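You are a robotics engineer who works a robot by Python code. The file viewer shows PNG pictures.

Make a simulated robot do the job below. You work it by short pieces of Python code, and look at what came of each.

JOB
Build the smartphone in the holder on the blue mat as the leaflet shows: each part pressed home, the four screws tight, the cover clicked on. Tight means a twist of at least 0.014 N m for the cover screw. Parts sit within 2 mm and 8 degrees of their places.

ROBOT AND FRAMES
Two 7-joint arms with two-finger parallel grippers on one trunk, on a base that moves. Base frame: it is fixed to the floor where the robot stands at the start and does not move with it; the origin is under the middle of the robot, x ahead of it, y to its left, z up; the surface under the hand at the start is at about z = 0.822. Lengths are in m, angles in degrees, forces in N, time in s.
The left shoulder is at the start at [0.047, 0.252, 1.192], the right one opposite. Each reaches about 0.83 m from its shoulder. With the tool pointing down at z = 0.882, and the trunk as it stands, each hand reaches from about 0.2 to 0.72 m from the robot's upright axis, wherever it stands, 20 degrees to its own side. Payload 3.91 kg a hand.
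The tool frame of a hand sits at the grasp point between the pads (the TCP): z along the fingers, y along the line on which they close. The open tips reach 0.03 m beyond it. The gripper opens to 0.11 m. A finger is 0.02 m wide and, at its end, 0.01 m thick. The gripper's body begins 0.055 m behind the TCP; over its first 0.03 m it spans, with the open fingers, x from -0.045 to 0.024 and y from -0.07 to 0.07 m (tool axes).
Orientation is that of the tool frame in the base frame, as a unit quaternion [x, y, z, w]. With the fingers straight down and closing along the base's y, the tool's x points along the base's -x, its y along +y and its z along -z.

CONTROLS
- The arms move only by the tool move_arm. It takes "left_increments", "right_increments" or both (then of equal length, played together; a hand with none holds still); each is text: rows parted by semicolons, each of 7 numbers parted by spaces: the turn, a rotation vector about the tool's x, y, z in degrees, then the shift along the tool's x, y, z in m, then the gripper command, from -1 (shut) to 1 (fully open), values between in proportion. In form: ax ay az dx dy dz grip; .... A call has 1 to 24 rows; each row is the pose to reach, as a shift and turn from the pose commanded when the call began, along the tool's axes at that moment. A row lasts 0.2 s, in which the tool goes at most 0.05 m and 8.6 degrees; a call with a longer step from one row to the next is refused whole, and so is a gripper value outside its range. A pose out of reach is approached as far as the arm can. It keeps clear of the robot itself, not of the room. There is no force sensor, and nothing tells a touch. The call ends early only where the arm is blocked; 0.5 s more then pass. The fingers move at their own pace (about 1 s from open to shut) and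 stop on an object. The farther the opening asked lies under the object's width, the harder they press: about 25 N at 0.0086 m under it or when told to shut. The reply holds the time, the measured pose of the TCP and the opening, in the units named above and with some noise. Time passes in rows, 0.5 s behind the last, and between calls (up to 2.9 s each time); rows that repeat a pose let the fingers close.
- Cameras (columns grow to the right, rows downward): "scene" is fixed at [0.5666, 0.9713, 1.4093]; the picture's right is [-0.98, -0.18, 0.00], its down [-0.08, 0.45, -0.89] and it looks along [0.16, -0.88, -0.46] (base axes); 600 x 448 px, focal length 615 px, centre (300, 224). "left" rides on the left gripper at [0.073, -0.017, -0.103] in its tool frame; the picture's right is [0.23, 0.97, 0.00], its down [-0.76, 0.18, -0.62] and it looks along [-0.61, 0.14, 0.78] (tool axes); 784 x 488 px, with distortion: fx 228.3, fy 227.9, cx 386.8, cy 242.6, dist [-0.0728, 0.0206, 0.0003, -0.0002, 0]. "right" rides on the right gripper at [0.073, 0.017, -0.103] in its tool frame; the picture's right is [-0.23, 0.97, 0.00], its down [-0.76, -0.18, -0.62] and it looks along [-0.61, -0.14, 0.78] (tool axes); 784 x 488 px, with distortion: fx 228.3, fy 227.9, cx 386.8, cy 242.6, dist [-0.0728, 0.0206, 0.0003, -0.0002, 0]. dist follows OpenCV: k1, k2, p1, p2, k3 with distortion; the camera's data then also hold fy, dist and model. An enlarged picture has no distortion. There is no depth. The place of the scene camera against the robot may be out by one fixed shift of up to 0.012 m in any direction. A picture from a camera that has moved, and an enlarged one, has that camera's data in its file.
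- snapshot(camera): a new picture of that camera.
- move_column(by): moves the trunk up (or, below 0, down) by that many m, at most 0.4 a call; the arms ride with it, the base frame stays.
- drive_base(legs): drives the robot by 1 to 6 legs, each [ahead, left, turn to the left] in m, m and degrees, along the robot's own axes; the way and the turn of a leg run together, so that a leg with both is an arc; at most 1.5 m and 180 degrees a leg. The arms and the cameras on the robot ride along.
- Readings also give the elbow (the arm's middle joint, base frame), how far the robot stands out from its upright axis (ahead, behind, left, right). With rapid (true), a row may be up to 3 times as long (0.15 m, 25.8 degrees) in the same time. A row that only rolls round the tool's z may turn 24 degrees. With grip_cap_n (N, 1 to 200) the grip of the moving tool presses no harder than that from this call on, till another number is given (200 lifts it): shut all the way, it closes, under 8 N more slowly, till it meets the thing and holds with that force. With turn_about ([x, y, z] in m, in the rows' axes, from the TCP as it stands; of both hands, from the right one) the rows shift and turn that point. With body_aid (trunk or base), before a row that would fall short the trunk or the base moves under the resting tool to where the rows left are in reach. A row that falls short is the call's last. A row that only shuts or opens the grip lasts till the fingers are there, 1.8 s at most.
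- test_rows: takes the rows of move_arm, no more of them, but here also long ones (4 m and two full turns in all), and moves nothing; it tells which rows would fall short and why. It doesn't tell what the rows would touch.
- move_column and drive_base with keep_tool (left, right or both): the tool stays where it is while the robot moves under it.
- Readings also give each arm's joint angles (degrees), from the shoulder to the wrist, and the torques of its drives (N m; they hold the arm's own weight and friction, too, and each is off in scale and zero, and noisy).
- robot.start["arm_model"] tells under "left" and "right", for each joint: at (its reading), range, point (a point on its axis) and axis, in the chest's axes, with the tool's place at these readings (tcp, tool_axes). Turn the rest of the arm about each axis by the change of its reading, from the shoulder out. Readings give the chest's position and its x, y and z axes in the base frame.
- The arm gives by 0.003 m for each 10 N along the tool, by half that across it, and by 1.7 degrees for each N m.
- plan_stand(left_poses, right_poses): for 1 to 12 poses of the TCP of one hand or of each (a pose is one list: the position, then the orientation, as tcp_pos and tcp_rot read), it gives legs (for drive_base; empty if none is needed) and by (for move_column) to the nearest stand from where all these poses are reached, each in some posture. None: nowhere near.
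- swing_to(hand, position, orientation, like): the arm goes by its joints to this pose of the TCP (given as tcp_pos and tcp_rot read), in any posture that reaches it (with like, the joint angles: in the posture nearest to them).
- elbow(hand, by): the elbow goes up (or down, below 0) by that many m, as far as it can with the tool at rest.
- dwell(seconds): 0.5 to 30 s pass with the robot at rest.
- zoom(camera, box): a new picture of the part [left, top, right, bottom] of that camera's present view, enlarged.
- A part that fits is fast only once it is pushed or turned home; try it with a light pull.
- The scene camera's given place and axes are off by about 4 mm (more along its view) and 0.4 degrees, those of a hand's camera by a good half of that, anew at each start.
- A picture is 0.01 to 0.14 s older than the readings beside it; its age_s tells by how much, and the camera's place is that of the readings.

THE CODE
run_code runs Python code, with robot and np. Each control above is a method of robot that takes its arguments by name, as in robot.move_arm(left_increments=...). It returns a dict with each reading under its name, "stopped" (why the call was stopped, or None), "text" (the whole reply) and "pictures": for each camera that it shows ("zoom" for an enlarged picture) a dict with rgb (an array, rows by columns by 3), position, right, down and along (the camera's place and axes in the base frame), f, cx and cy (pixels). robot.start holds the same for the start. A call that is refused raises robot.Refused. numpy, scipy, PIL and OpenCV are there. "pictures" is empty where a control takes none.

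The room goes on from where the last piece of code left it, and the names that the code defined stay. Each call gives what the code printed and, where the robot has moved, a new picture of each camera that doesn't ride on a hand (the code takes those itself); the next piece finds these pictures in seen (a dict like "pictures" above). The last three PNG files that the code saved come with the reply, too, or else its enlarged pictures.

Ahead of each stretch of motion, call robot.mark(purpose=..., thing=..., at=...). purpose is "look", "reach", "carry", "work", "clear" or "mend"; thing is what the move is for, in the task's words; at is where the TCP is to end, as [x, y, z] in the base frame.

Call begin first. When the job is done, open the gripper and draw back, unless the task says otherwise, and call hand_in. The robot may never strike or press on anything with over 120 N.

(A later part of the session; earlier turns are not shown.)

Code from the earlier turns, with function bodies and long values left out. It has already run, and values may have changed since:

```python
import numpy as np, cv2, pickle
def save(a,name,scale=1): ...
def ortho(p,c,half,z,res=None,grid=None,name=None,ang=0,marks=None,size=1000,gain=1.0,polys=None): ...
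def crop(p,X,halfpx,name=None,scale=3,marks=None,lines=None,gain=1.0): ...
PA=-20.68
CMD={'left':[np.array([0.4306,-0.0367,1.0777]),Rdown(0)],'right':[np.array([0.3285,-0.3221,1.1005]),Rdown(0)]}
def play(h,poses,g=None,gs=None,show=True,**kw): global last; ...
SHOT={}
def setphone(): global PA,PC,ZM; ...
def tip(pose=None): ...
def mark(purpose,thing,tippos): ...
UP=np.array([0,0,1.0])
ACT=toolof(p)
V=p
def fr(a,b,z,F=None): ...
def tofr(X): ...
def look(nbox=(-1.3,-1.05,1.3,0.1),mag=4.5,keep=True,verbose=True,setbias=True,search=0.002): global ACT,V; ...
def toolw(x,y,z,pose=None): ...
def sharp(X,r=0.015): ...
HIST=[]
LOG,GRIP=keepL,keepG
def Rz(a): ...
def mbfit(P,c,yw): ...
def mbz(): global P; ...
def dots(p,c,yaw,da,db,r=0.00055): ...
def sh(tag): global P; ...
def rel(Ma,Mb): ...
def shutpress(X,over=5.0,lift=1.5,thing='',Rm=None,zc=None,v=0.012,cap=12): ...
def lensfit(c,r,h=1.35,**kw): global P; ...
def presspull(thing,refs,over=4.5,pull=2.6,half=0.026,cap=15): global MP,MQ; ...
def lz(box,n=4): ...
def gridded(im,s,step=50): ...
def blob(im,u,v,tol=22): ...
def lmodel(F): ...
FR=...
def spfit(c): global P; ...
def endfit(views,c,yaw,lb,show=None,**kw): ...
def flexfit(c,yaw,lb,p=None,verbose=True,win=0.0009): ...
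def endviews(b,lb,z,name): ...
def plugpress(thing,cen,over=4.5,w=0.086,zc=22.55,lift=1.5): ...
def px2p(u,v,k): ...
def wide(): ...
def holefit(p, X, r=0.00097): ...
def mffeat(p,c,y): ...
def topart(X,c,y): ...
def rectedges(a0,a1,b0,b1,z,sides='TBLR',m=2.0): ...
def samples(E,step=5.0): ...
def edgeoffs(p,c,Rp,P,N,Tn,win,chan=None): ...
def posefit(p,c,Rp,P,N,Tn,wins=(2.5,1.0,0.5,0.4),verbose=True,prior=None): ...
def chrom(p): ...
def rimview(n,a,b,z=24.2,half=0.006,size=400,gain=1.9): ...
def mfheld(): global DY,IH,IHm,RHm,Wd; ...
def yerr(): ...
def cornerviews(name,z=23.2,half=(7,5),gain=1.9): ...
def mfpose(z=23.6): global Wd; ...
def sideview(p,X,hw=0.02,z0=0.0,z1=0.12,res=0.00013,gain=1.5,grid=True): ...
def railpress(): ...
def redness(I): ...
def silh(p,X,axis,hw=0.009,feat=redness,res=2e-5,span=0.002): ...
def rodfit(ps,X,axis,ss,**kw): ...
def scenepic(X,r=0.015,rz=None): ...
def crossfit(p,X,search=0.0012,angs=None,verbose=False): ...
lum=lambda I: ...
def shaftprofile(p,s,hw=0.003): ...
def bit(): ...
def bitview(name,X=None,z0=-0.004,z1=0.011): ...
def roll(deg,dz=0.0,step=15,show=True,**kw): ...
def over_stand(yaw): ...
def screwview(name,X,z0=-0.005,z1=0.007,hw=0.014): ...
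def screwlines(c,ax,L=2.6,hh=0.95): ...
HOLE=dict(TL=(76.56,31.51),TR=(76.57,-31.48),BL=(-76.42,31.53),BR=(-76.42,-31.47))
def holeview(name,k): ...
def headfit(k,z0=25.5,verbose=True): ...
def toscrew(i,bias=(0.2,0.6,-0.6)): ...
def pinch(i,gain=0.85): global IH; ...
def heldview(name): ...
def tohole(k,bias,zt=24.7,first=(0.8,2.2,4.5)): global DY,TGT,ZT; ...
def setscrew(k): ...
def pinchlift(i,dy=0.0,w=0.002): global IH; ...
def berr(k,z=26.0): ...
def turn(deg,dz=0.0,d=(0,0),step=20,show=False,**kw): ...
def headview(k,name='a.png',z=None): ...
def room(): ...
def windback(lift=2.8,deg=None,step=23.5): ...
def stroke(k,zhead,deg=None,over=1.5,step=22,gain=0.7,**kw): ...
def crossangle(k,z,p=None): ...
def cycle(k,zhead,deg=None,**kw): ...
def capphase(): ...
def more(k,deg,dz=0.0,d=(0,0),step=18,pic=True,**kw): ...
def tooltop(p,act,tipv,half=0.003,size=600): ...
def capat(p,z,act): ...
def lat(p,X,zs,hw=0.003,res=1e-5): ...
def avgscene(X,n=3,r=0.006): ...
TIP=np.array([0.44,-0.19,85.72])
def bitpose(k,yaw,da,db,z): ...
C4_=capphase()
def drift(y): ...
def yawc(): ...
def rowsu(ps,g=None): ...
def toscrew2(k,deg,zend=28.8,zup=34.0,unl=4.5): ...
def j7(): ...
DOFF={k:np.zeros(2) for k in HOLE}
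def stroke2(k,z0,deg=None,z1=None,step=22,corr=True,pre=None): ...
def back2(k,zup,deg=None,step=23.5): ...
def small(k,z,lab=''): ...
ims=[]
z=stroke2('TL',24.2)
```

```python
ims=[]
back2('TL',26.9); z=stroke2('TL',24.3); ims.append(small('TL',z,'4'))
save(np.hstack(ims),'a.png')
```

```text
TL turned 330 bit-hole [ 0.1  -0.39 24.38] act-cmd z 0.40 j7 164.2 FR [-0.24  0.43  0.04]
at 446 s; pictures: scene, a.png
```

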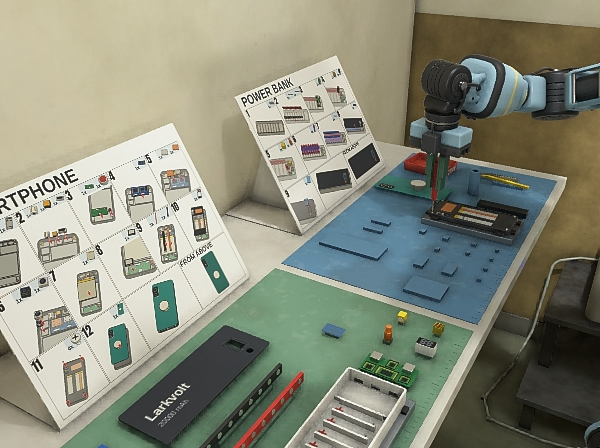

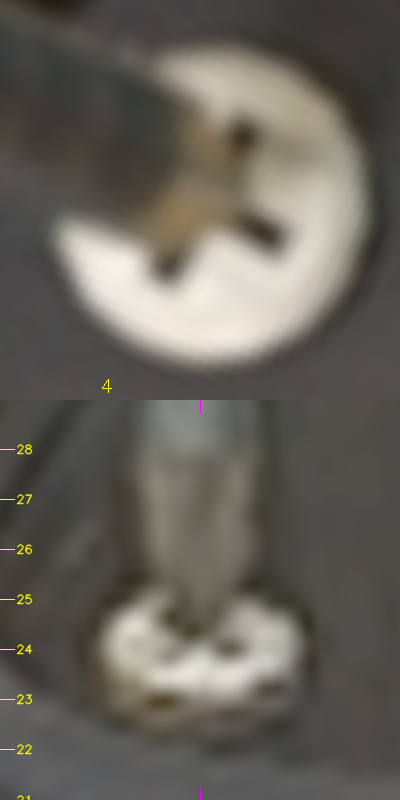

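```python
back2('TL',26.7); z=stroke2('TL',24.55,deg=200); save(small('TL',z,'5'),'a.png')
```

```text
TL turned 200 bit-hole [ 0.66  0.58 25.41] act-cmd z 1.06 j7 36.2 FR [-0.24  0.43  0.04]
at 453 s; pictures: scene, a.png
```

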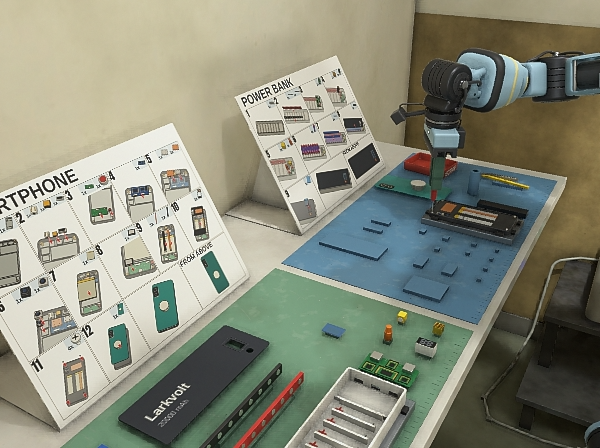

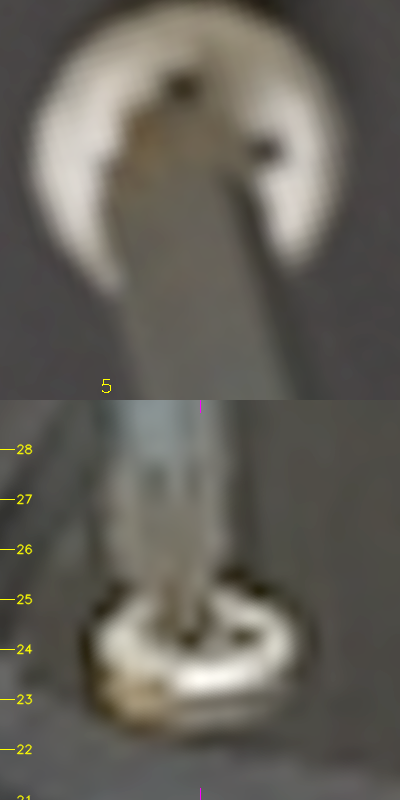

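```python
y0=yawc(); print(y0)
def tighten(k,da,db,deg=35,zup=26.4,z=21.0):
    y0=yawc(); ps=[bitpose(k,y0,da,db,zup),bitpose(k,y0,da,db,zup),bitpose(k,y0,da,db,24.2),bitpose(k,y0,da,db,z),bitpose(k,y0,da,db,z)]
    ps+=[bitpose(k,y0-deg*j/4,da,db,z) for j in range(1,5)]
    play('right',ps,show=False); look(setbias=False); print((-berr(k,0)).round(2))
tighten('TL',-1.05,-0.15)
Pt,Sp=headview('TL','a.png',z=24.2)
```

```text
209.68470234801384
located on 30 of 31 (1 frame) median 0.04 shift [-0.9 -0.5 -0.4] turn [-0.01  0.06  0.04] FR [-0.24  0.43  0.04]
R298 tip(frame) [75.82 31.88 81.02] yaw-PA 174.90 tilt [-0.34 -0.27] act-cmd mm [0.96 0.29 4.3 ]
[ 0.08  0.31 25.3 ]
at 455 s; pictures: scene, a.png
```

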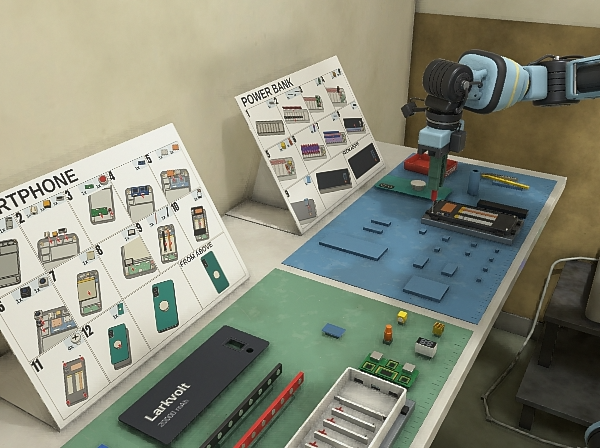

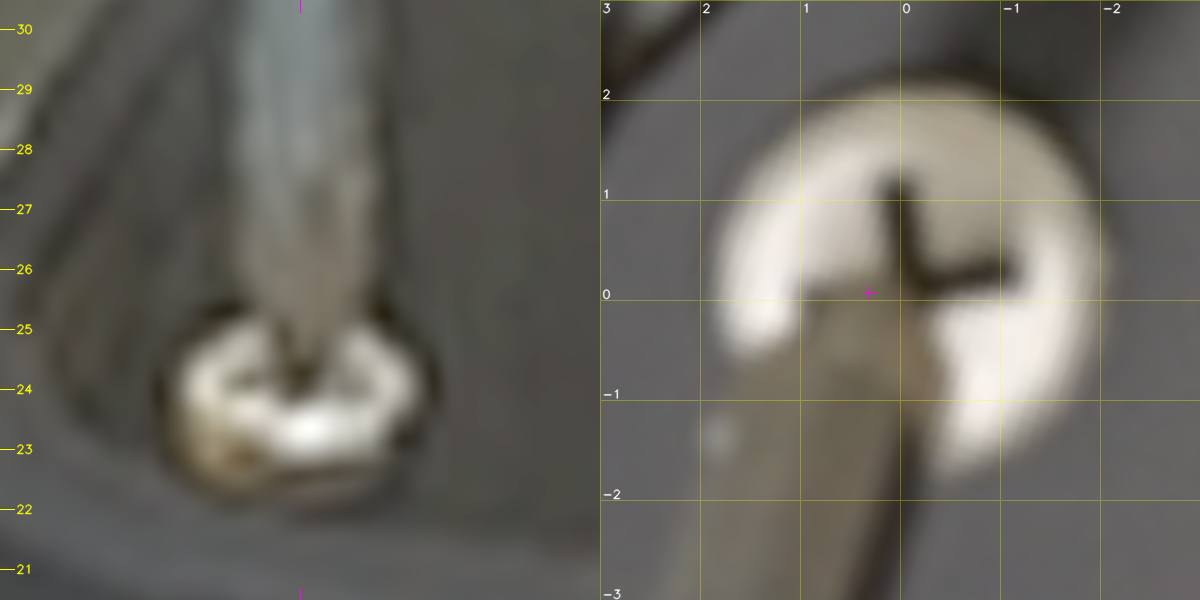

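```python
C6_=capphase(); save(np.hstack([C4_,C6_]),'b.png')
for L_ in LOG[-10:]:
    print(L_['r']['clock'],(np.array(L_['r']['right_tcp_pos'])-L_['cmd'][0]).round(4),L_['r']['right_width'],L_['r']['right_joint torques'],L_['r']['right_joint angles'])
for h in HIST[-9:]: print(h['n'],((h['act'][0]-np.array(LOG[h['log']-1]['r']['right_tcp_pos']))*1000).round(2))
vis=crop(V,bit(),(900,500),None,scale=1)['vis'] if False else None
im=V['rgb'].copy()
for k,(u,e) in V['allobs'].items(): cv2.circle(im,(int(u[0]),int(u[1])),12,(255,0,0),3); cv2.putText(im,k,(int(u[0])+12,int(u[1])),0,0.9,(255,255,0),2)
save(cv2.resize(im,None,fx=0.55,fy=0.55,interpolation=cv2.INTER_AREA),'a.png')
```

```text
423.5 [0.0005 0.     0.0024] 0.0114 [11.01, 4.7, 5.33, 1.91, 0.2, -0.25, 0.09] [66.7, 52.0, -44.1, 108.2, -112.3, 105.5, 164.2]
427.3 [ 0.0008  0.0007 -0.0005] 0.0114 [13.73, 4.27, 8.67, 1.49, 0.07, -0.01, 0.09] [84.0, 58.9, -67.4, 108.3, -102.9, 93.6, -161.9]
431.2 [-0.0001 -0.0004  0.0013] 0.0114 [11.73, 5.52, 5.97, 1.69, 0.21, -0.08, 0.07] [66.0, 51.6, -42.9, 108.2, -112.5, 106.1, 163.9]
435.0 [ 0.0015 -0.002  -0.0001] 0.0114 [13.68, 3.44, 8.75, 0.68, 0.15, 0.05, 0.03] [84.4, 58.9, -68.3, 108.0, -102.6, 93.2, -162.5]
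438.8 [0.0004 0.0001 0.0013] 0.0114 [11.36, 6.26, 6.76, 2.44, 0.15, -0.19, 0.09] [66.0, 51.6, -43.0, 108.3, -112.6, 106.0, 164.1]
442.7 [-0.0005  0.0012 -0.0005] 0.0114 [13.71, 4.19, 8.41, 0.73, -0.02, 0.05, 0.08] [83.7, 58.8, -67.1, 108.4, -103.1, 93.6, -162.2]
446.4 [-0.0002  0.0007  0.0014] 0.0114 [11.37, 5.82, 6.91, 1.43, 0.19, 0.01, 0.14] [66.4, 51.9, -43.8, 108.5, -112.5, 105.6, 164.2]
450.3 [ 0.0002  0.0007 -0.0009] 0.0114 [13.6, 4.68, 8.26, 1.28, 0.06, -0.05, 0.06] [83.4, 58.7, -67.4, 108.2, -103.2, 93.2, -162.5]
453.2 [ 0.0012 -0.0001  0.0021] 0.0114 [11.96, 5.39, 7.32, 1.65, -0.03, -0.06, 0.09] [74.3, 56.2, -55.3, 108.4, -107.5, 98.9, 36.2]
455.4 [0.0004 0.0017 0.0049] 0.0114 [8.57, 5.04, 4.84, 1.11, -0.01, -0.08, 0.09] [71.8, 55.3, -52.1, 108.9, -109.1, 100.6, 70.6]
R290 [-0.61 -1.23 -0.27]
R291 [ 0.95 -0.26 -0.96]
R292 [-0.49  0.08 -0.98]
R293 [-0.11 -0.13 -0.41]
R294 [ 0.15 -0.14 -0.32]
R295 [-0.16 -0.29 -0.56]
R296 [ 0.16 -0.95 -1.01]
R297 [ 0.39  0.08 -1.07]
R298 [ 0.56 -1.38 -0.59]
at 455 s; pictures: b.png, a.png
```

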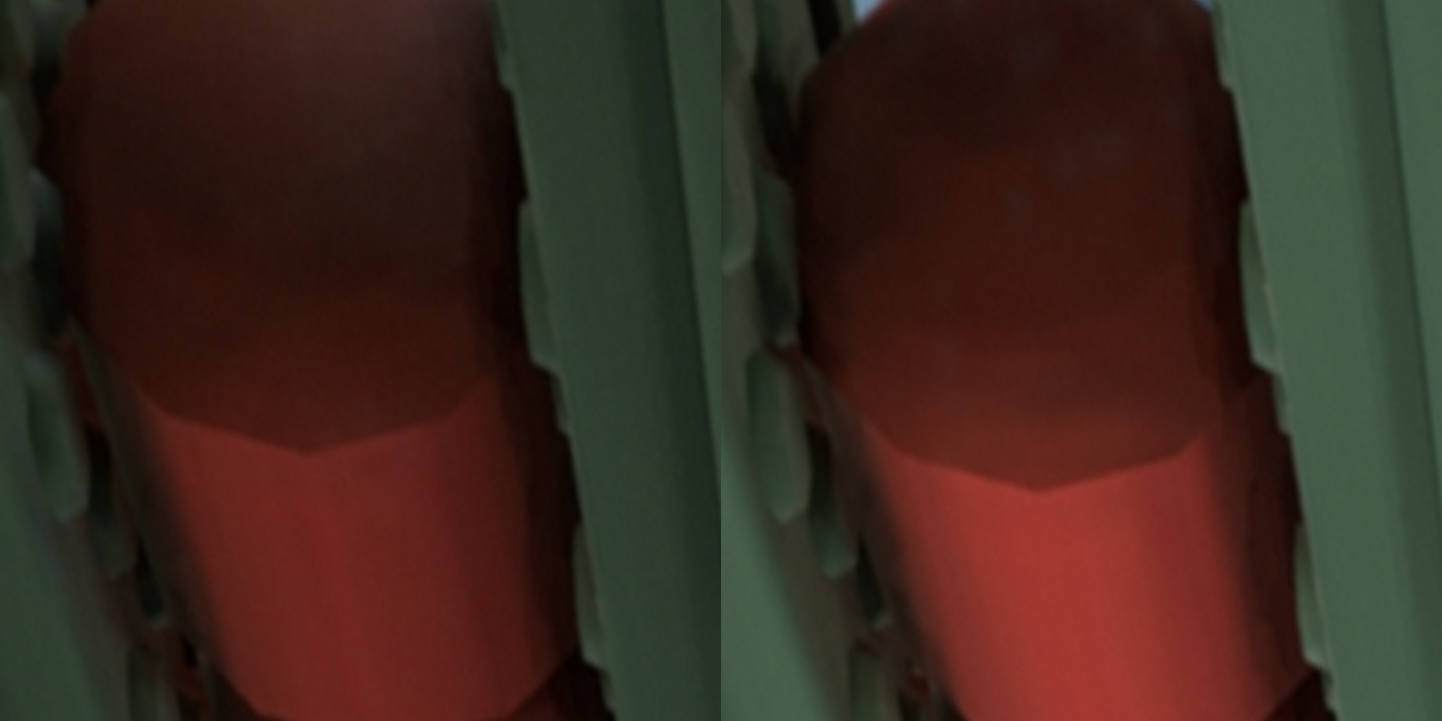

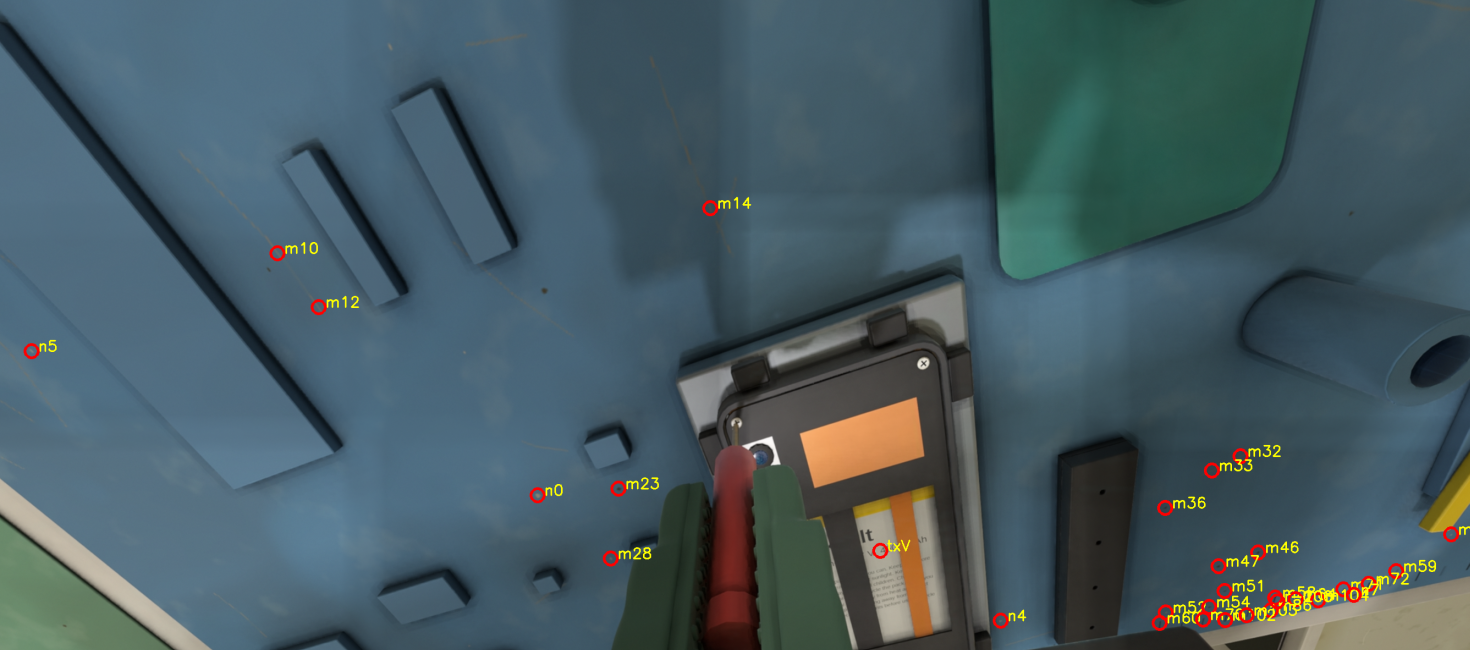

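```python
TIP=np.array([0.44,-0.19,86.82]); mark('mend','top-left screw',tip())
y0=yawc(); ps=[bitpose('TL',y0,-1.0,-0.15,25.5),bitpose('TL',y0,-0.9,-0.1,29.0)]+[bitpose('TL',y0+8*j,-0.8,-0.1,30.0) for j in (1,2)]
play('right',ps,show=False); look(); print((-berr('TL',0)).round(2))
Pt,Sp=headview('TL','a.png',z=24.58); print(headfit('TL',24.58)[:2],headfit('TR',24.58)[:2])
def bitpic(p,act,T,sc=12):
    return crop(p,toolw(T[0],T[1],T[2]-2,pose=act),(25,35),None,scale=sc,gain=1.5)['vis']
hh={h['n']:h for h in HIST}
save(np.hstack([bitpic(SHOT['R289']['p'],hh['R289']['act'],[0.44,-0.19,85.72]),bitpic(V,ACT,TIP)]),'b.png')
```

```text
located on 18 of 20 (0 frame) median 0.08 shift [-0.5 -0.3 -1.1] turn [ 0.08 -0.02 -0.14] FR [-0.24  0.43  0.04]
R299 tip(frame) [75.51 31.3  86.08] yaw-PA 190.83 tilt [ 0.14 -0.09] act-cmd mm [ 0.37 -0.17 -0.74]
[-0.62  0.23 29.26]
TL head z 24.42 side 0.10 angle 9.0 score 0.93
TR head z 24.82 side 0.11 angle 31.5 score 0.99
(np.float64(24.42048698853649), np.float64(9.0)) (np.float64(24.821570785407154), np.float64(31.5))
at 456 s; pictures: scene, a.png, b.png
```

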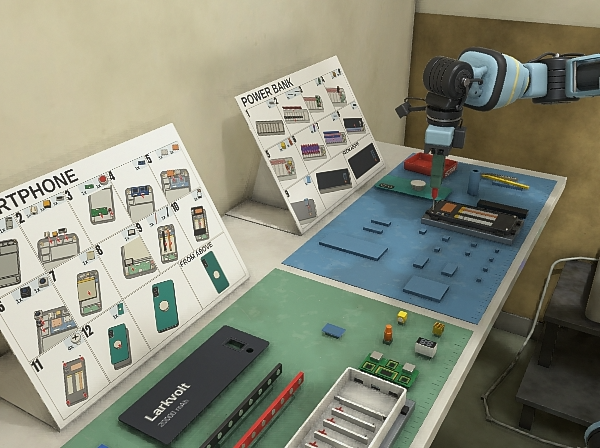

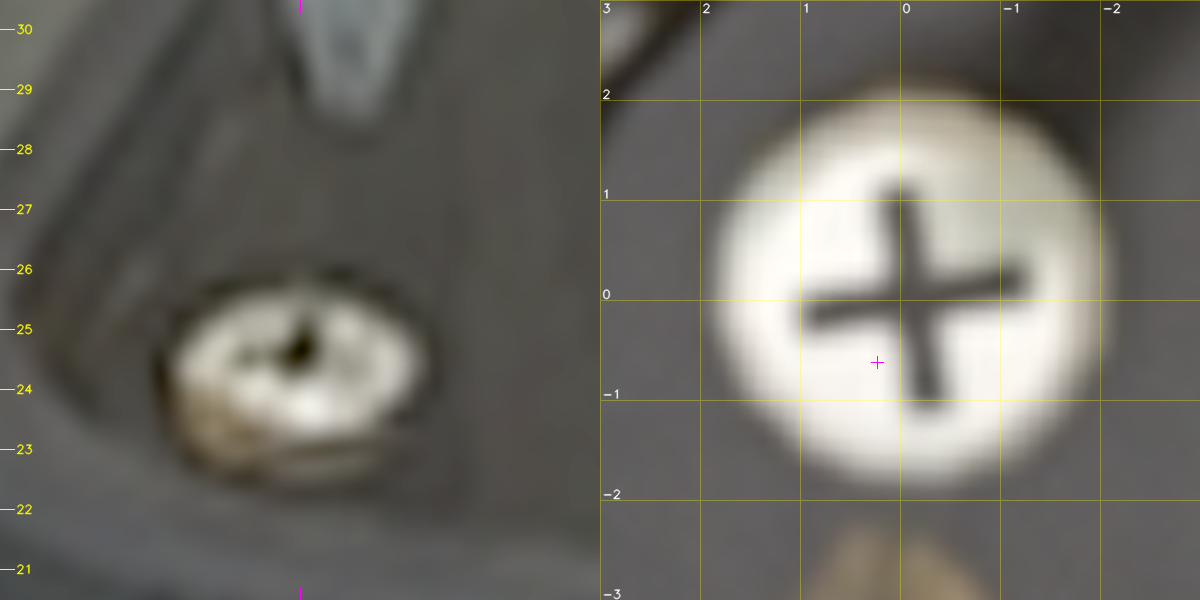

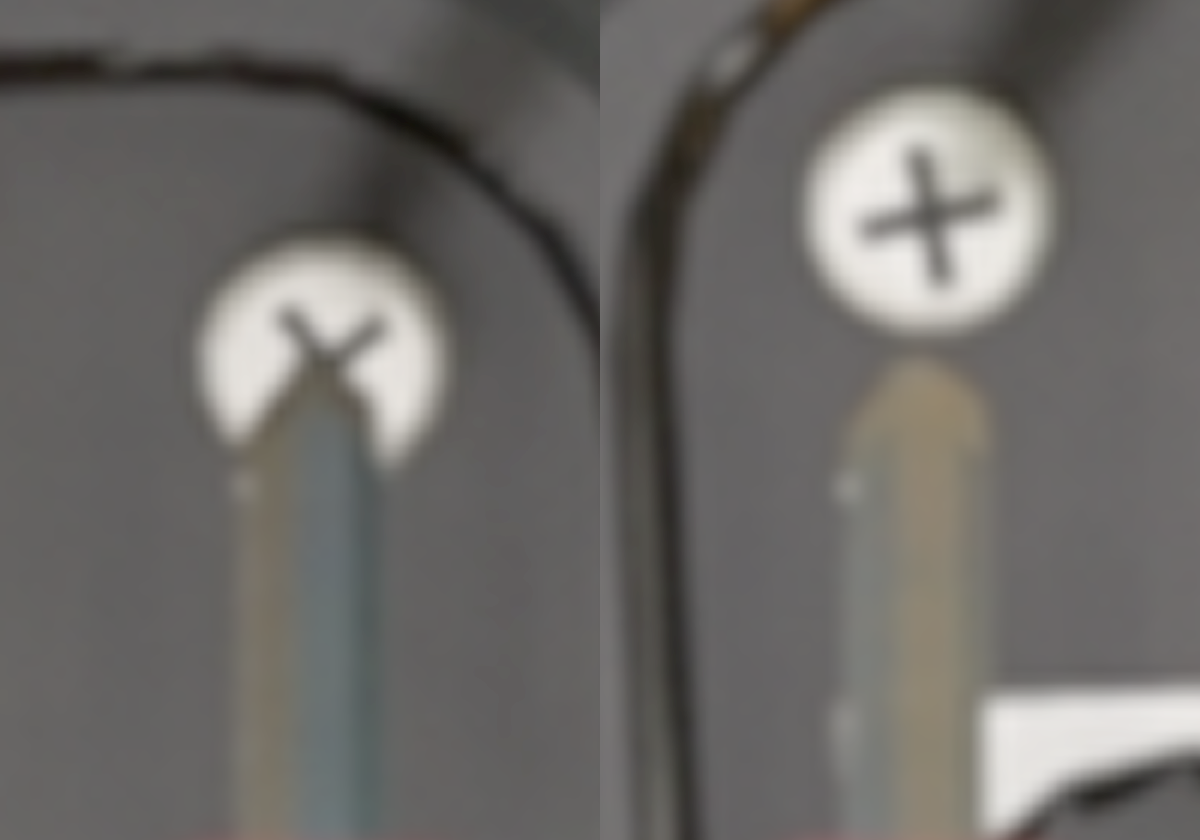

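```python
def tighten(k,da,db,deg=35,z=20.9):
    y0=yawc(); ps=[bitpose(k,y0,da,db,26.8),bitpose(k,y0,da,db,24.2),bitpose(k,y0,da,db,z),bitpose(k,y0,da,db,z)]
    ps+=[bitpose(k,y0-deg*j/4,da,db,z) for j in range(1,5)]
    mark('work',{'TL':'top-left','TR':'top-right','BL':'bottom-left','BR':'bottom-right'}[k]+' screw',ps[-1][0]-UP*0.03)
    play('right',ps,show=False); look(setbias=False); print((-berr(k,0)).round(2))
tighten('TL',-0.65,-0.45)
Pt,Sp=headview('TL','a.png',z=24.2); C7_=capphase(); save(np.hstack([C6_,C7_]),'b.png')
```

```text
located on 32 of 33 (2 frame) median 0.05 shift [ 0.7 -0.2  0.9] turn [-0.02  0.09  0.06] FR [-0.14  0.42  0.01]
R300 tip(frame) [76.24 31.75 81.03] yaw-PA 155.84 tilt [-0.18 -0.51] act-cmd mm [0.9  0.08 3.31]
[ 0.69  0.24 24.22]
at 458 s; pictures: scene, a.png, b.png
```

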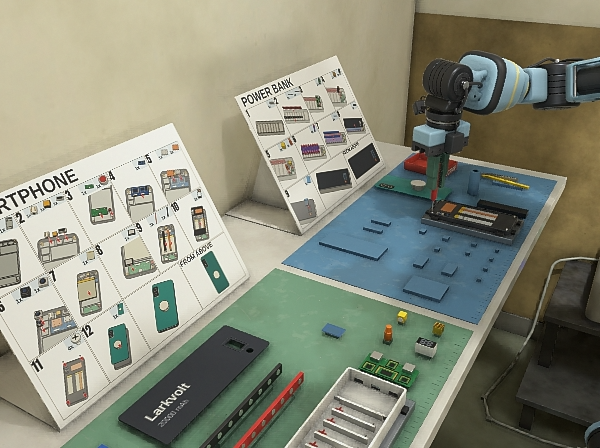

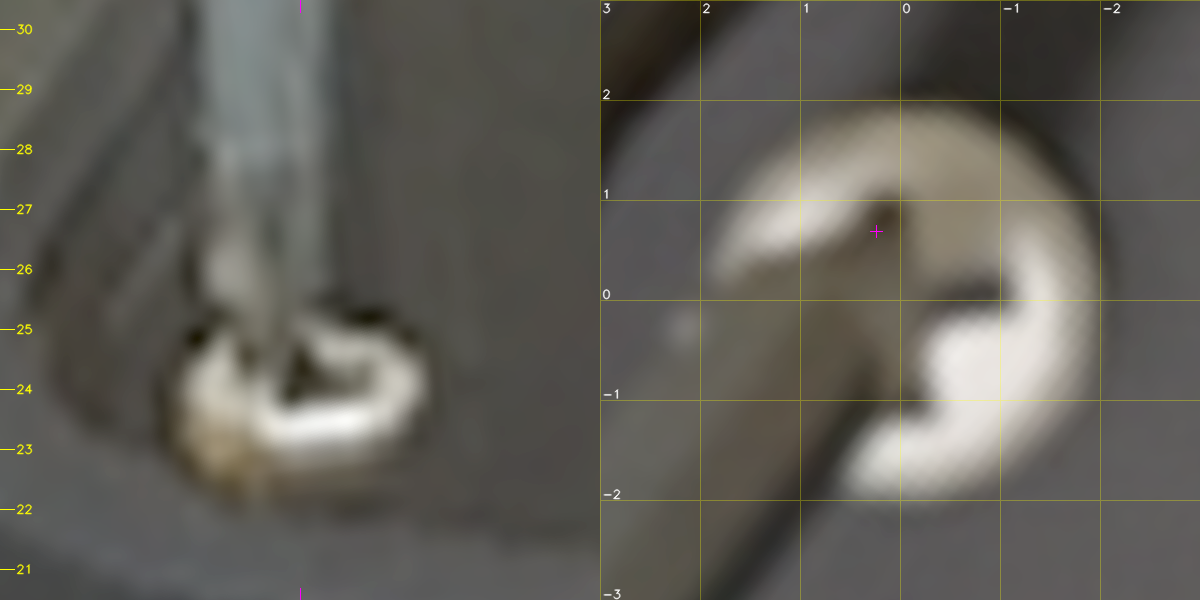

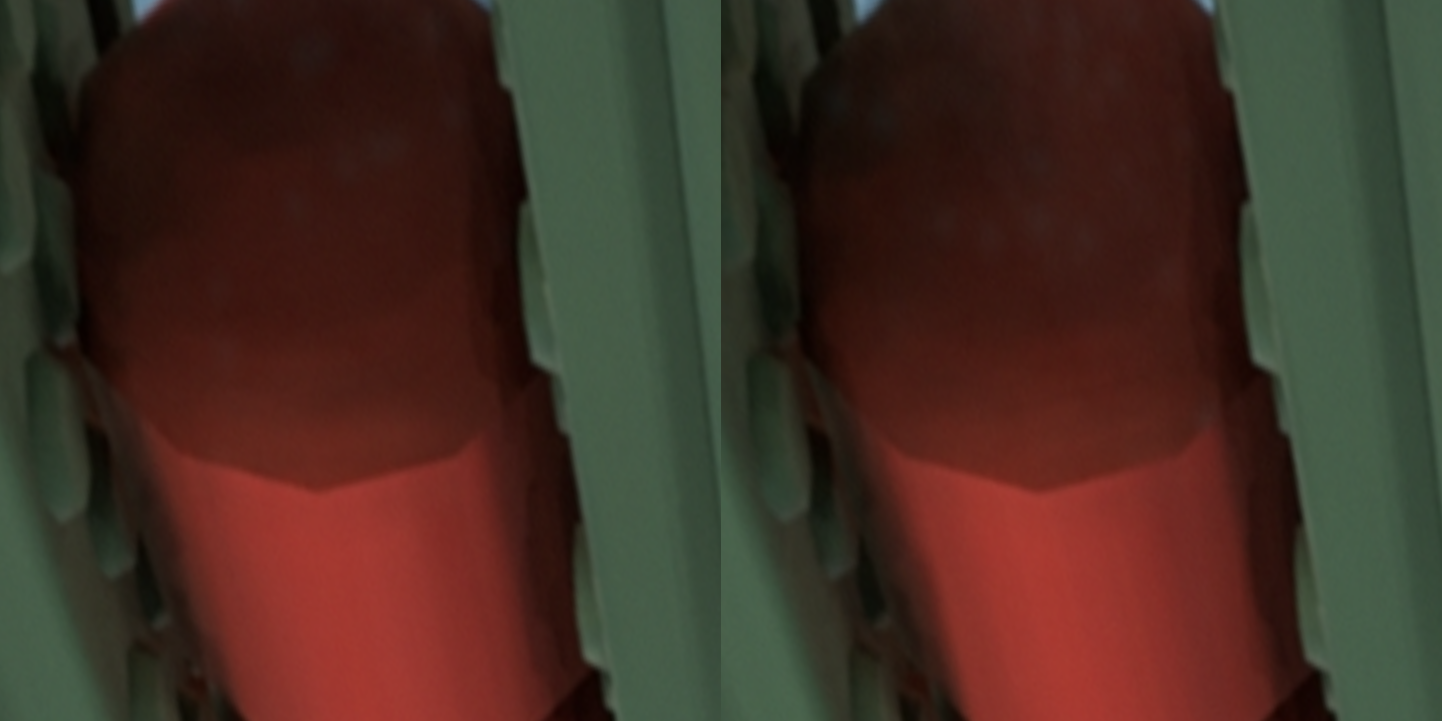

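```python
print(j7())
if toscrew2('BL',236): Pt,Sp=headview('BL','a.png',z=25.95); print(j7(),last['right_joint angles'])
def finecross(k,z):
    X=fr(*HOLE[k],z); p=sharp(X,0.008); c,an,s=crossfit(p,X,search=0.0018); c,an,s=crossfit(p,c,search=0.0003,angs=np.arange(an-2,an+2.01,0.25)); return an,round(s,2)
for k in HOLE: print(k,finecross(k,25.95 if k[0]=='B' else 24.58))
```

```text
89.1
located on 75 of 81 (1 frame) median 0.05 shift [-0.  -1.1 -0.3] turn [ 0.06  0.05 -0.  ] FR [-0.14  0.42  0.01]
R301 tip(frame) [-75.55  33.15  85.32] yaw-PA 31.48 tilt [0.28 0.27] act-cmd mm [ 0.75  0.77 -0.3 ]
bit err [-0.24 -1.39 -2.5 ] [300.0, -50.0]
-120.6 [75.9, 66.0, -65.9, 139.6, -104.8, 94.7, -120.6]
TL (np.float64(13.5), 0.47)
TR (np.float64(32.5), 0.93)
BL (np.float64(76.75), 0.97)
BR (np.float64(13.25), 0.99)
at 463 s; pictures: scene, a.png
```

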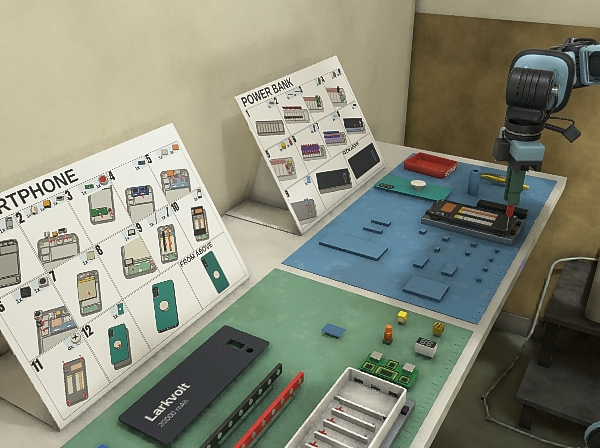

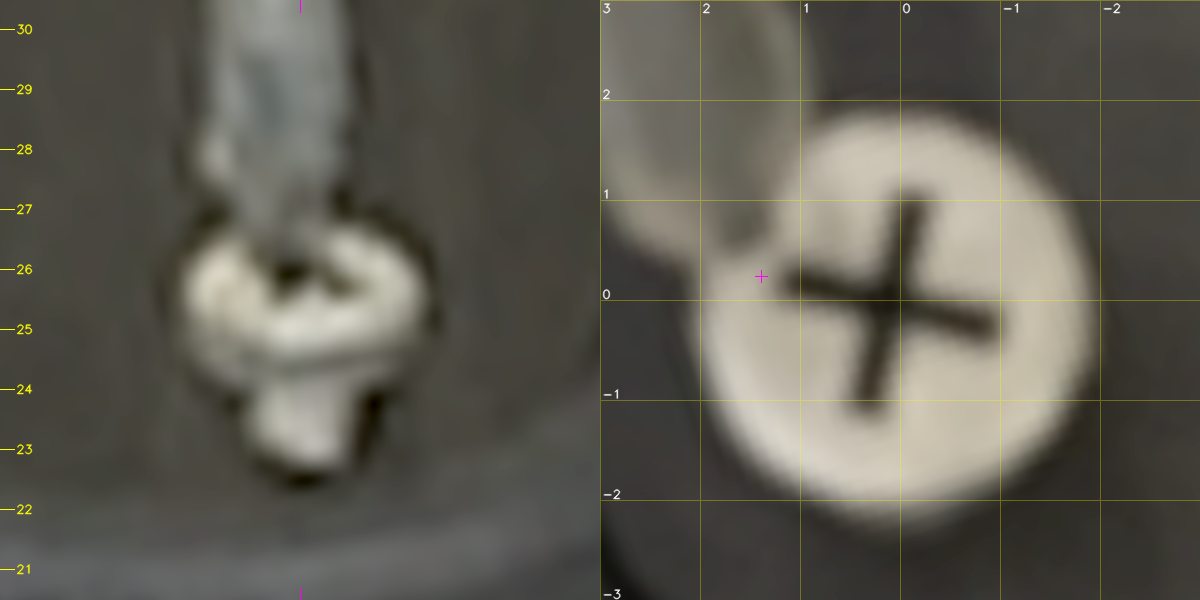

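```python
C8_=capphase(); save(np.hstack([C7_,C8_]),'b.png')
Pt,Sp=bitview('a.png',z0=-0.006,z1=0.009)
```

```text
at 463 s; pictures: b.png, a.png
```

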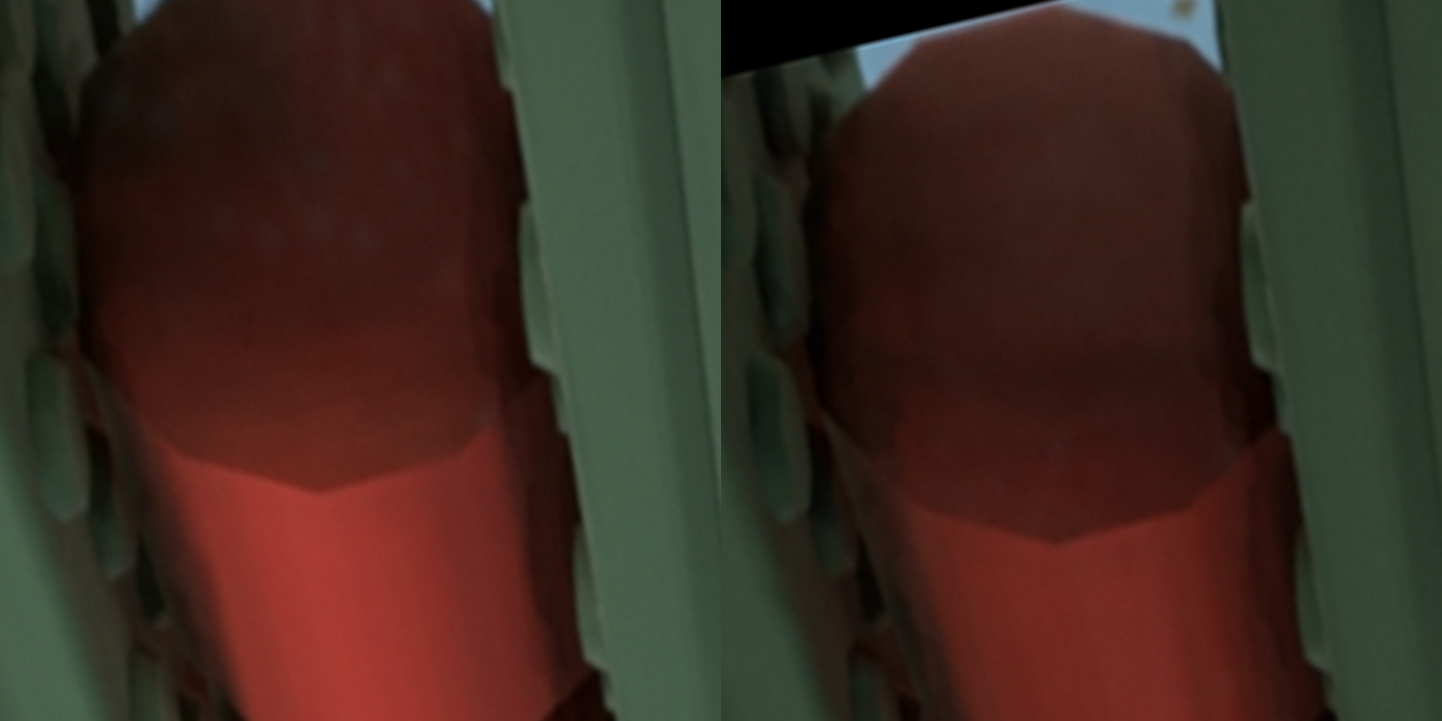

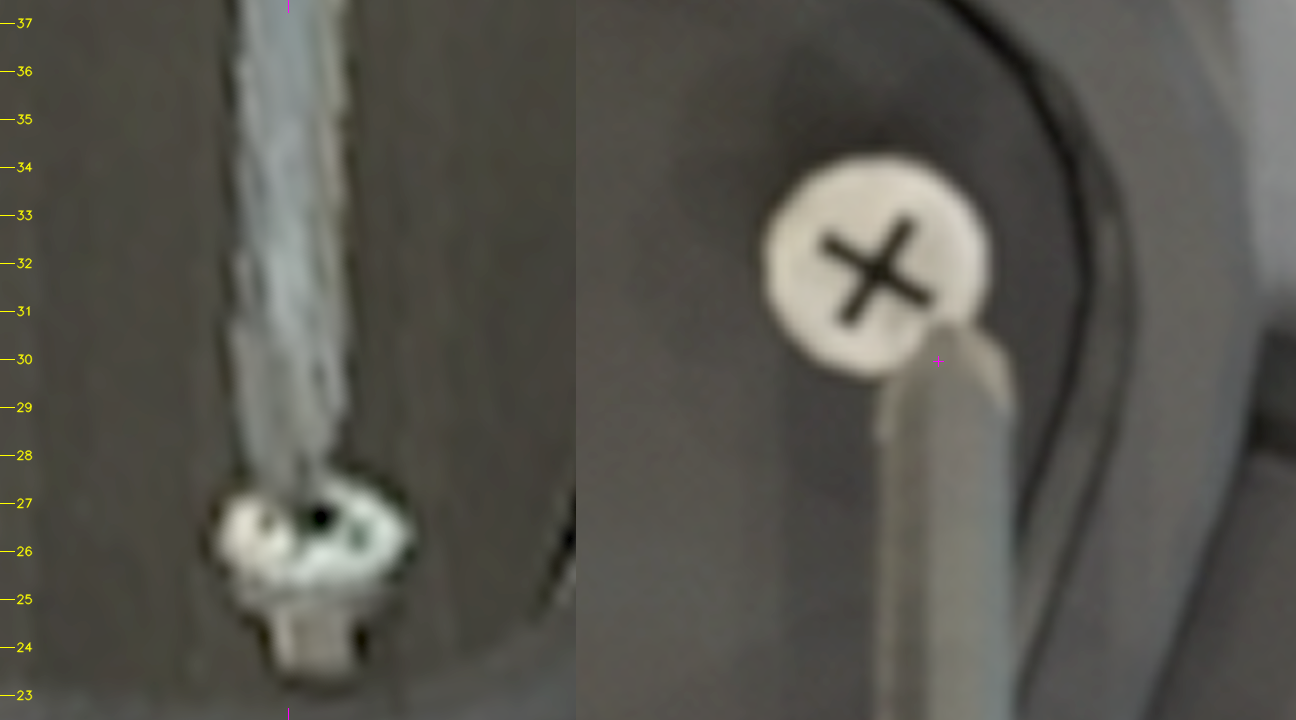

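```python
def capz(setit=True):
    "length of the driver beyond the TCP, from the cap's near corner"
    C=capphase(); I=cv2.GaussianBlur(C[...,0].astype(np.float32),(0,0),2.5); best=None; xs=np.arange(-110,111,5)
    D=np.gradient(I,axis=0)
    for r in range(330,700):
        c=319+0.31*(r-491); s=cv2.remap(D,(c+xs).astype(np.float32)[None],(r-0.275*abs(xs)).astype(np.float32)[None],cv2.INTER_LINEAR).mean()
        if best is None or abs(s)>best[0]: best=(abs(s),r)
    z=86.82+(best[1]-491)*1.1/37
    if setit and abs(z-TIP[2])>0.15: print('driver length now %.2f'%z); TIP[2]=z
    return round(z,2),round(float(best[0]),2)
print(capz()); print(berr('BL',25.95).round(2))
DOFF['BL']=np.array([0.25,1.05])
z=stroke2('BL',24.4); print(capz()); Pt,Sp=headview('BL','a.png',z=tofr(bit())[2])
```

```text
driver length now 88.43
(88.43, 2.93)
[-0.23 -1.4  -0.94]
BL turned 289 bit-hole [-0.62 -0.11 25.07] act-cmd z 0.95 j7 165.0 FR [-0.1   0.39  0.02]
(88.4, 3.48)
at 466 s; pictures: scene, a.png
```

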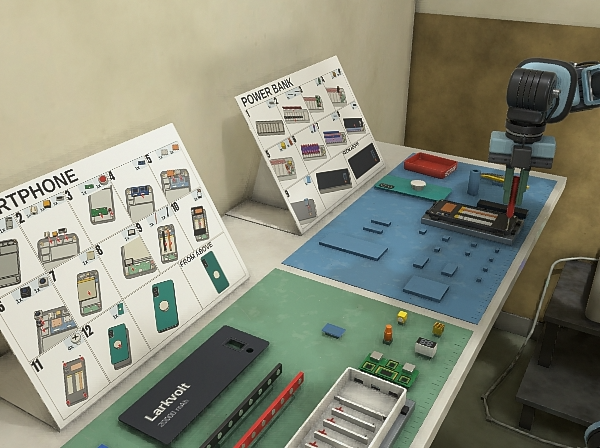

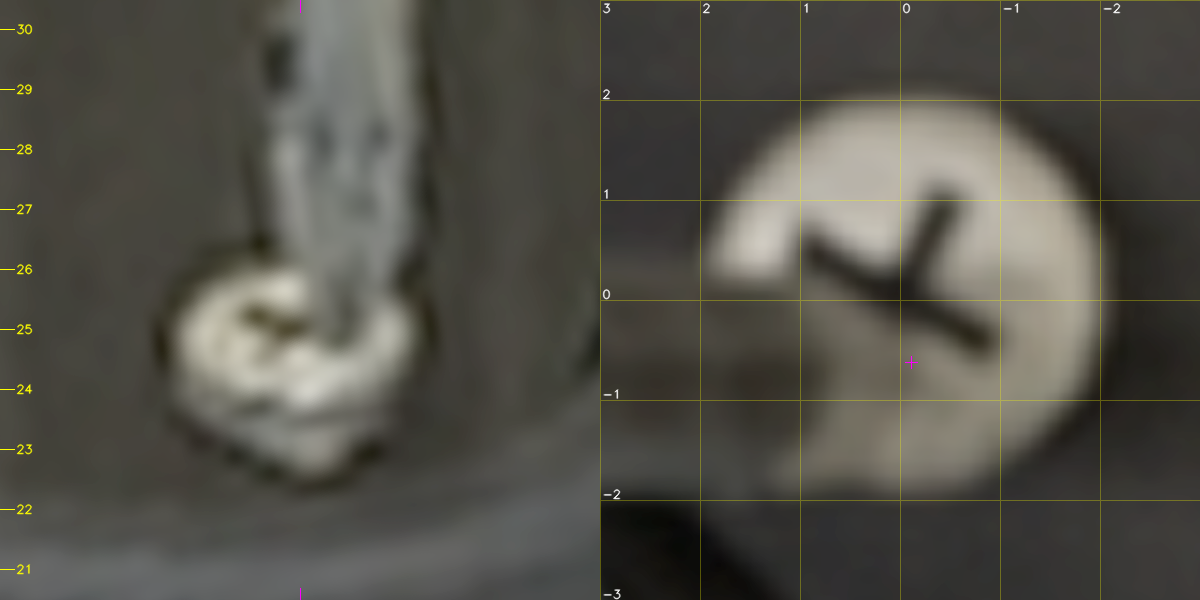

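```python
DOFF['BL']=np.array([-0.2,1.0])
def cyc(k,zun,deg=None,push=1.5,lab=''):
    "one wind-back and one stroke on a head that stands at zun unloaded"
    back2(k,zun+2.4); look(setbias=False,verbose=False); capz(); e=-berr(k,zun); print('  hover',e.round(2))
    if np.hypot(*e[:2])>1.1 or e[2]<0.1: raise RuntimeError('check the hover')
    z=stroke2(k,zun-push,deg=deg); capz(); return small(k,tofr(bit())[2],lab)
ims=[]
for i,zun in enumerate((25.67,25.35,25.03)):
    ims.append(cyc('BL',zun,lab=str(i+2),push=1.4)); save(np.hstack(ims),'a.png')
```

```text
hover [ 0.34 -0.58  1.77]
BL turned 330 bit-hole [-0.15 -0.39 24.83] act-cmd z 0.89 j7 164.3 FR [-0.    0.39  0.01]
  hover [-0.01 -0.86  2.02]
BL turned 330 bit-hole [-0.19  0.04 24.48] act-cmd z 0.85 j7 163.1 FR [ 0.08  0.36 -0.02]
  hover [ 0.66 -0.67  2.23]
BL turned 330 bit-hole [ 0.09 -0.42 24.19] act-cmd z 0.88 j7 164.8 FR [ 0.1   0.35 -0.03]
at 490 s; pictures: scene, a.png
```

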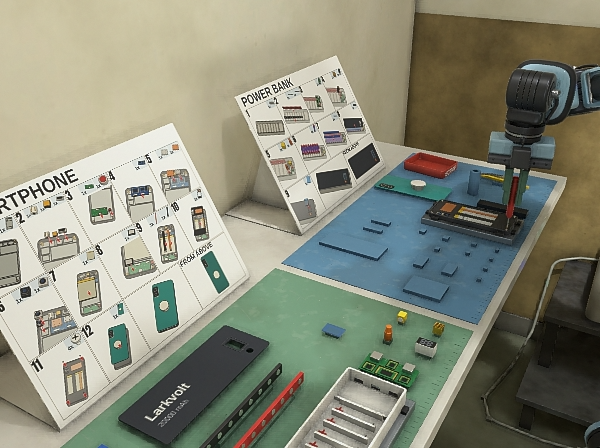

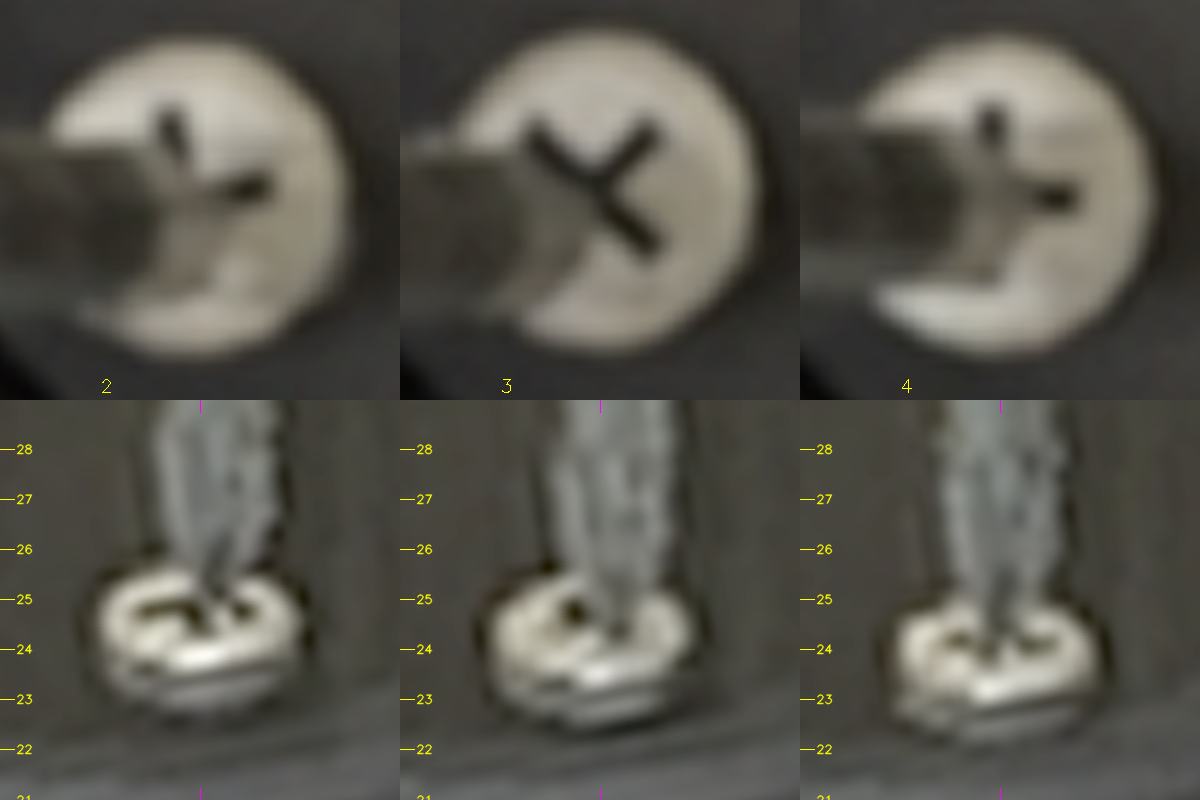

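```python
back2('BL',24.74+2.4,deg=315); look(setbias=False,verbose=False); capz(); print('hover',(-berr('BL',24.74)).round(2),finecross('BL',24.74),yawc())
DOFF['BL']=np.array([0.2,0.8])
z=stroke2('BL',20.9,deg=305,z1=20.9); print(capz()); Pt,Sp=headview('BL','a.png',z=24.2); save(np.hstack([C8_,capphase()]),'b.png')
```

```text
hover [ 1.01 -0.51  2.14] (np.float64(87.5), 0.96) 58.484702348013954
BL turned 305 bit-hole [ 0.52 -0.23 24.01] act-cmd z 3.10 j7 153.8 FR [ 0.15  0.32 -0.09]
(88.34, 3.71)
at 497 s; pictures: scene, a.png, b.png
```

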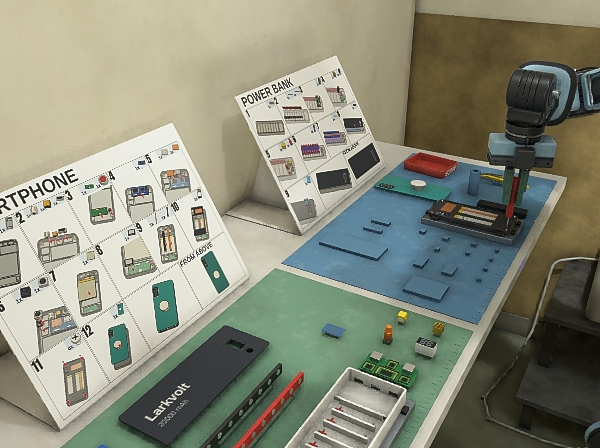

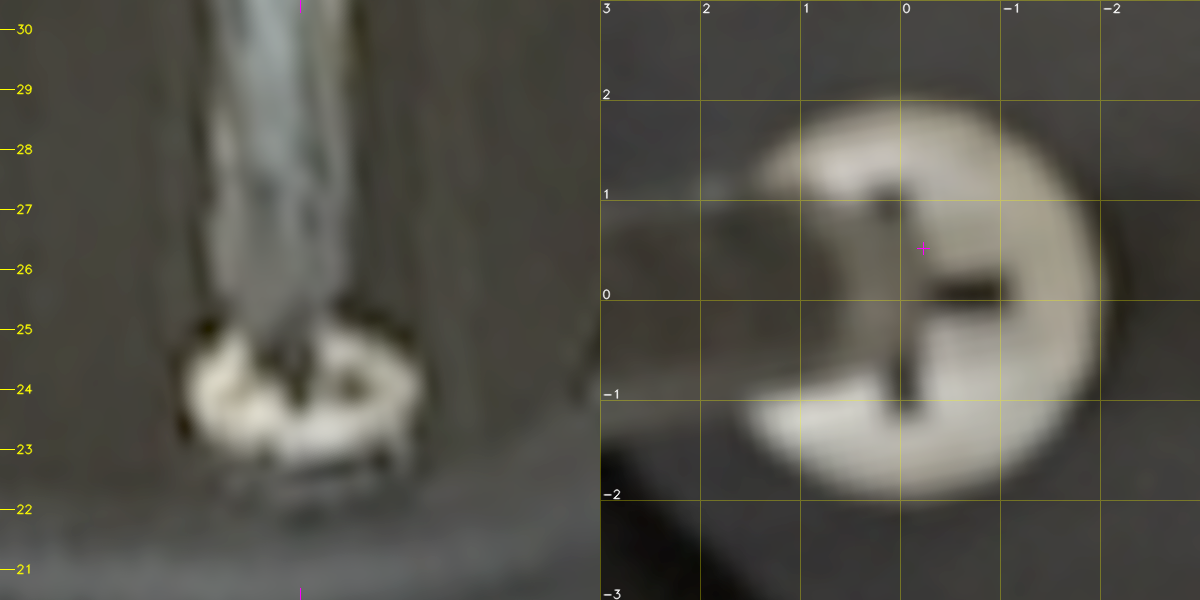

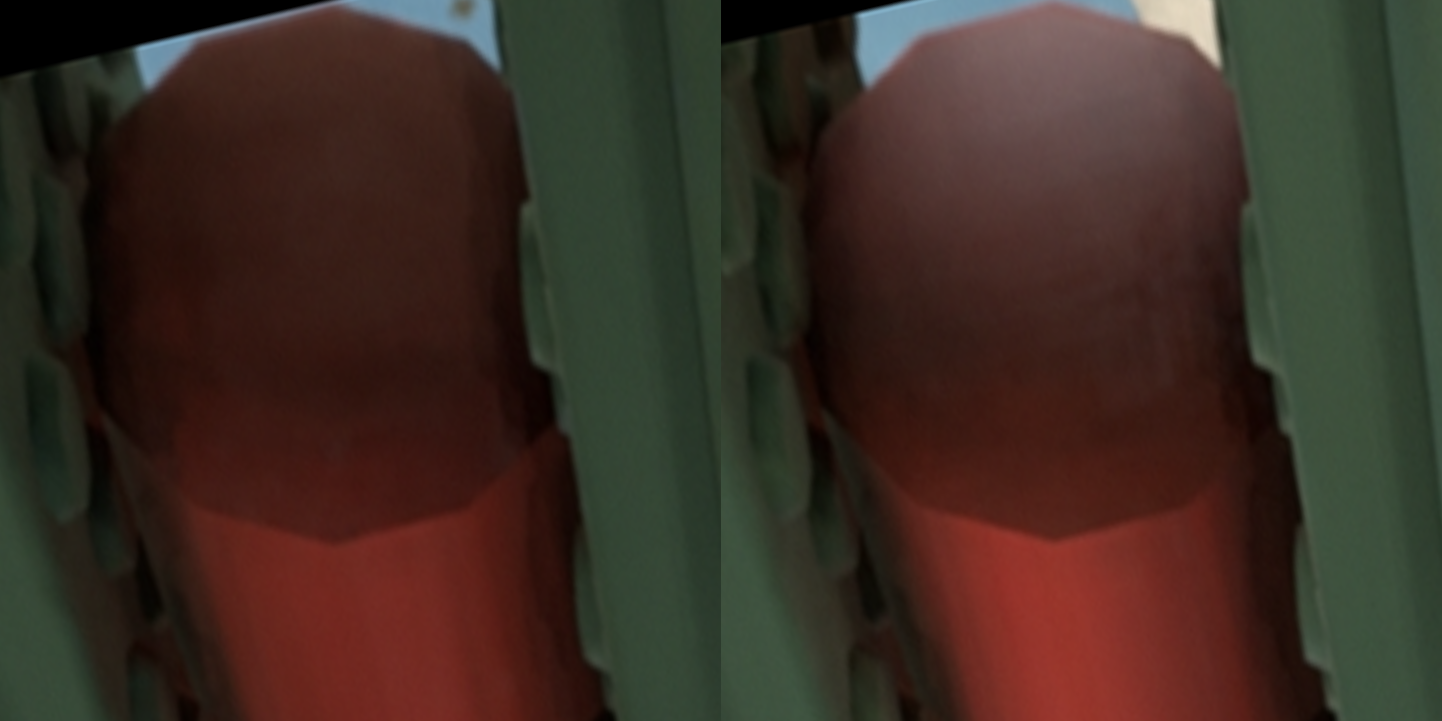

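```python
DOFF['BR']=np.array([0.2,0.3])
_d=drift
def toscrew3(k,deg,**kw):
    h=HOLE[k]; HOLE[k]=(h[0]-DOFF[k][0],h[1]-DOFF[k][1])
    try: ok=toscrew2(k,deg,**kw)
    finally: HOLE[k]=h
    return ok
if toscrew3('BR',322,zend=29.2): print(capz()); print((-berr('BR',25.95)).round(2),j7()); Pt,Sp=headview('BR','a.png',z=25.95)
for k in HOLE: print(k,finecross(k,25.95 if k=='BR' else 24.58))
```

```text
located on 30 of 32 (1 frame) median 0.05 shift [ 0.2 -0.5 -0.7] turn [ 0.01  0.1  -0.02] FR [ 0.15  0.32 -0.09]
R311 tip(frame) [-76.83 -31.44  87.02] yaw-PA 75.41 tilt [0.11 0.3 ] act-cmd mm [-0.18 -0.46 -0.61]
bit err [ 0.47  0.15 -2.59] [340.0, 0.0]
(88.28, 2.96)
[-0.67 -0.45  2.64] -173.0
TL (np.float64(8.75), 0.93)
TR (np.float64(31.75), 0.96)
BL (np.float64(32.5), 0.4)
BR (np.float64(12.5), 0.74)
at 504 s; pictures: scene, a.png
```

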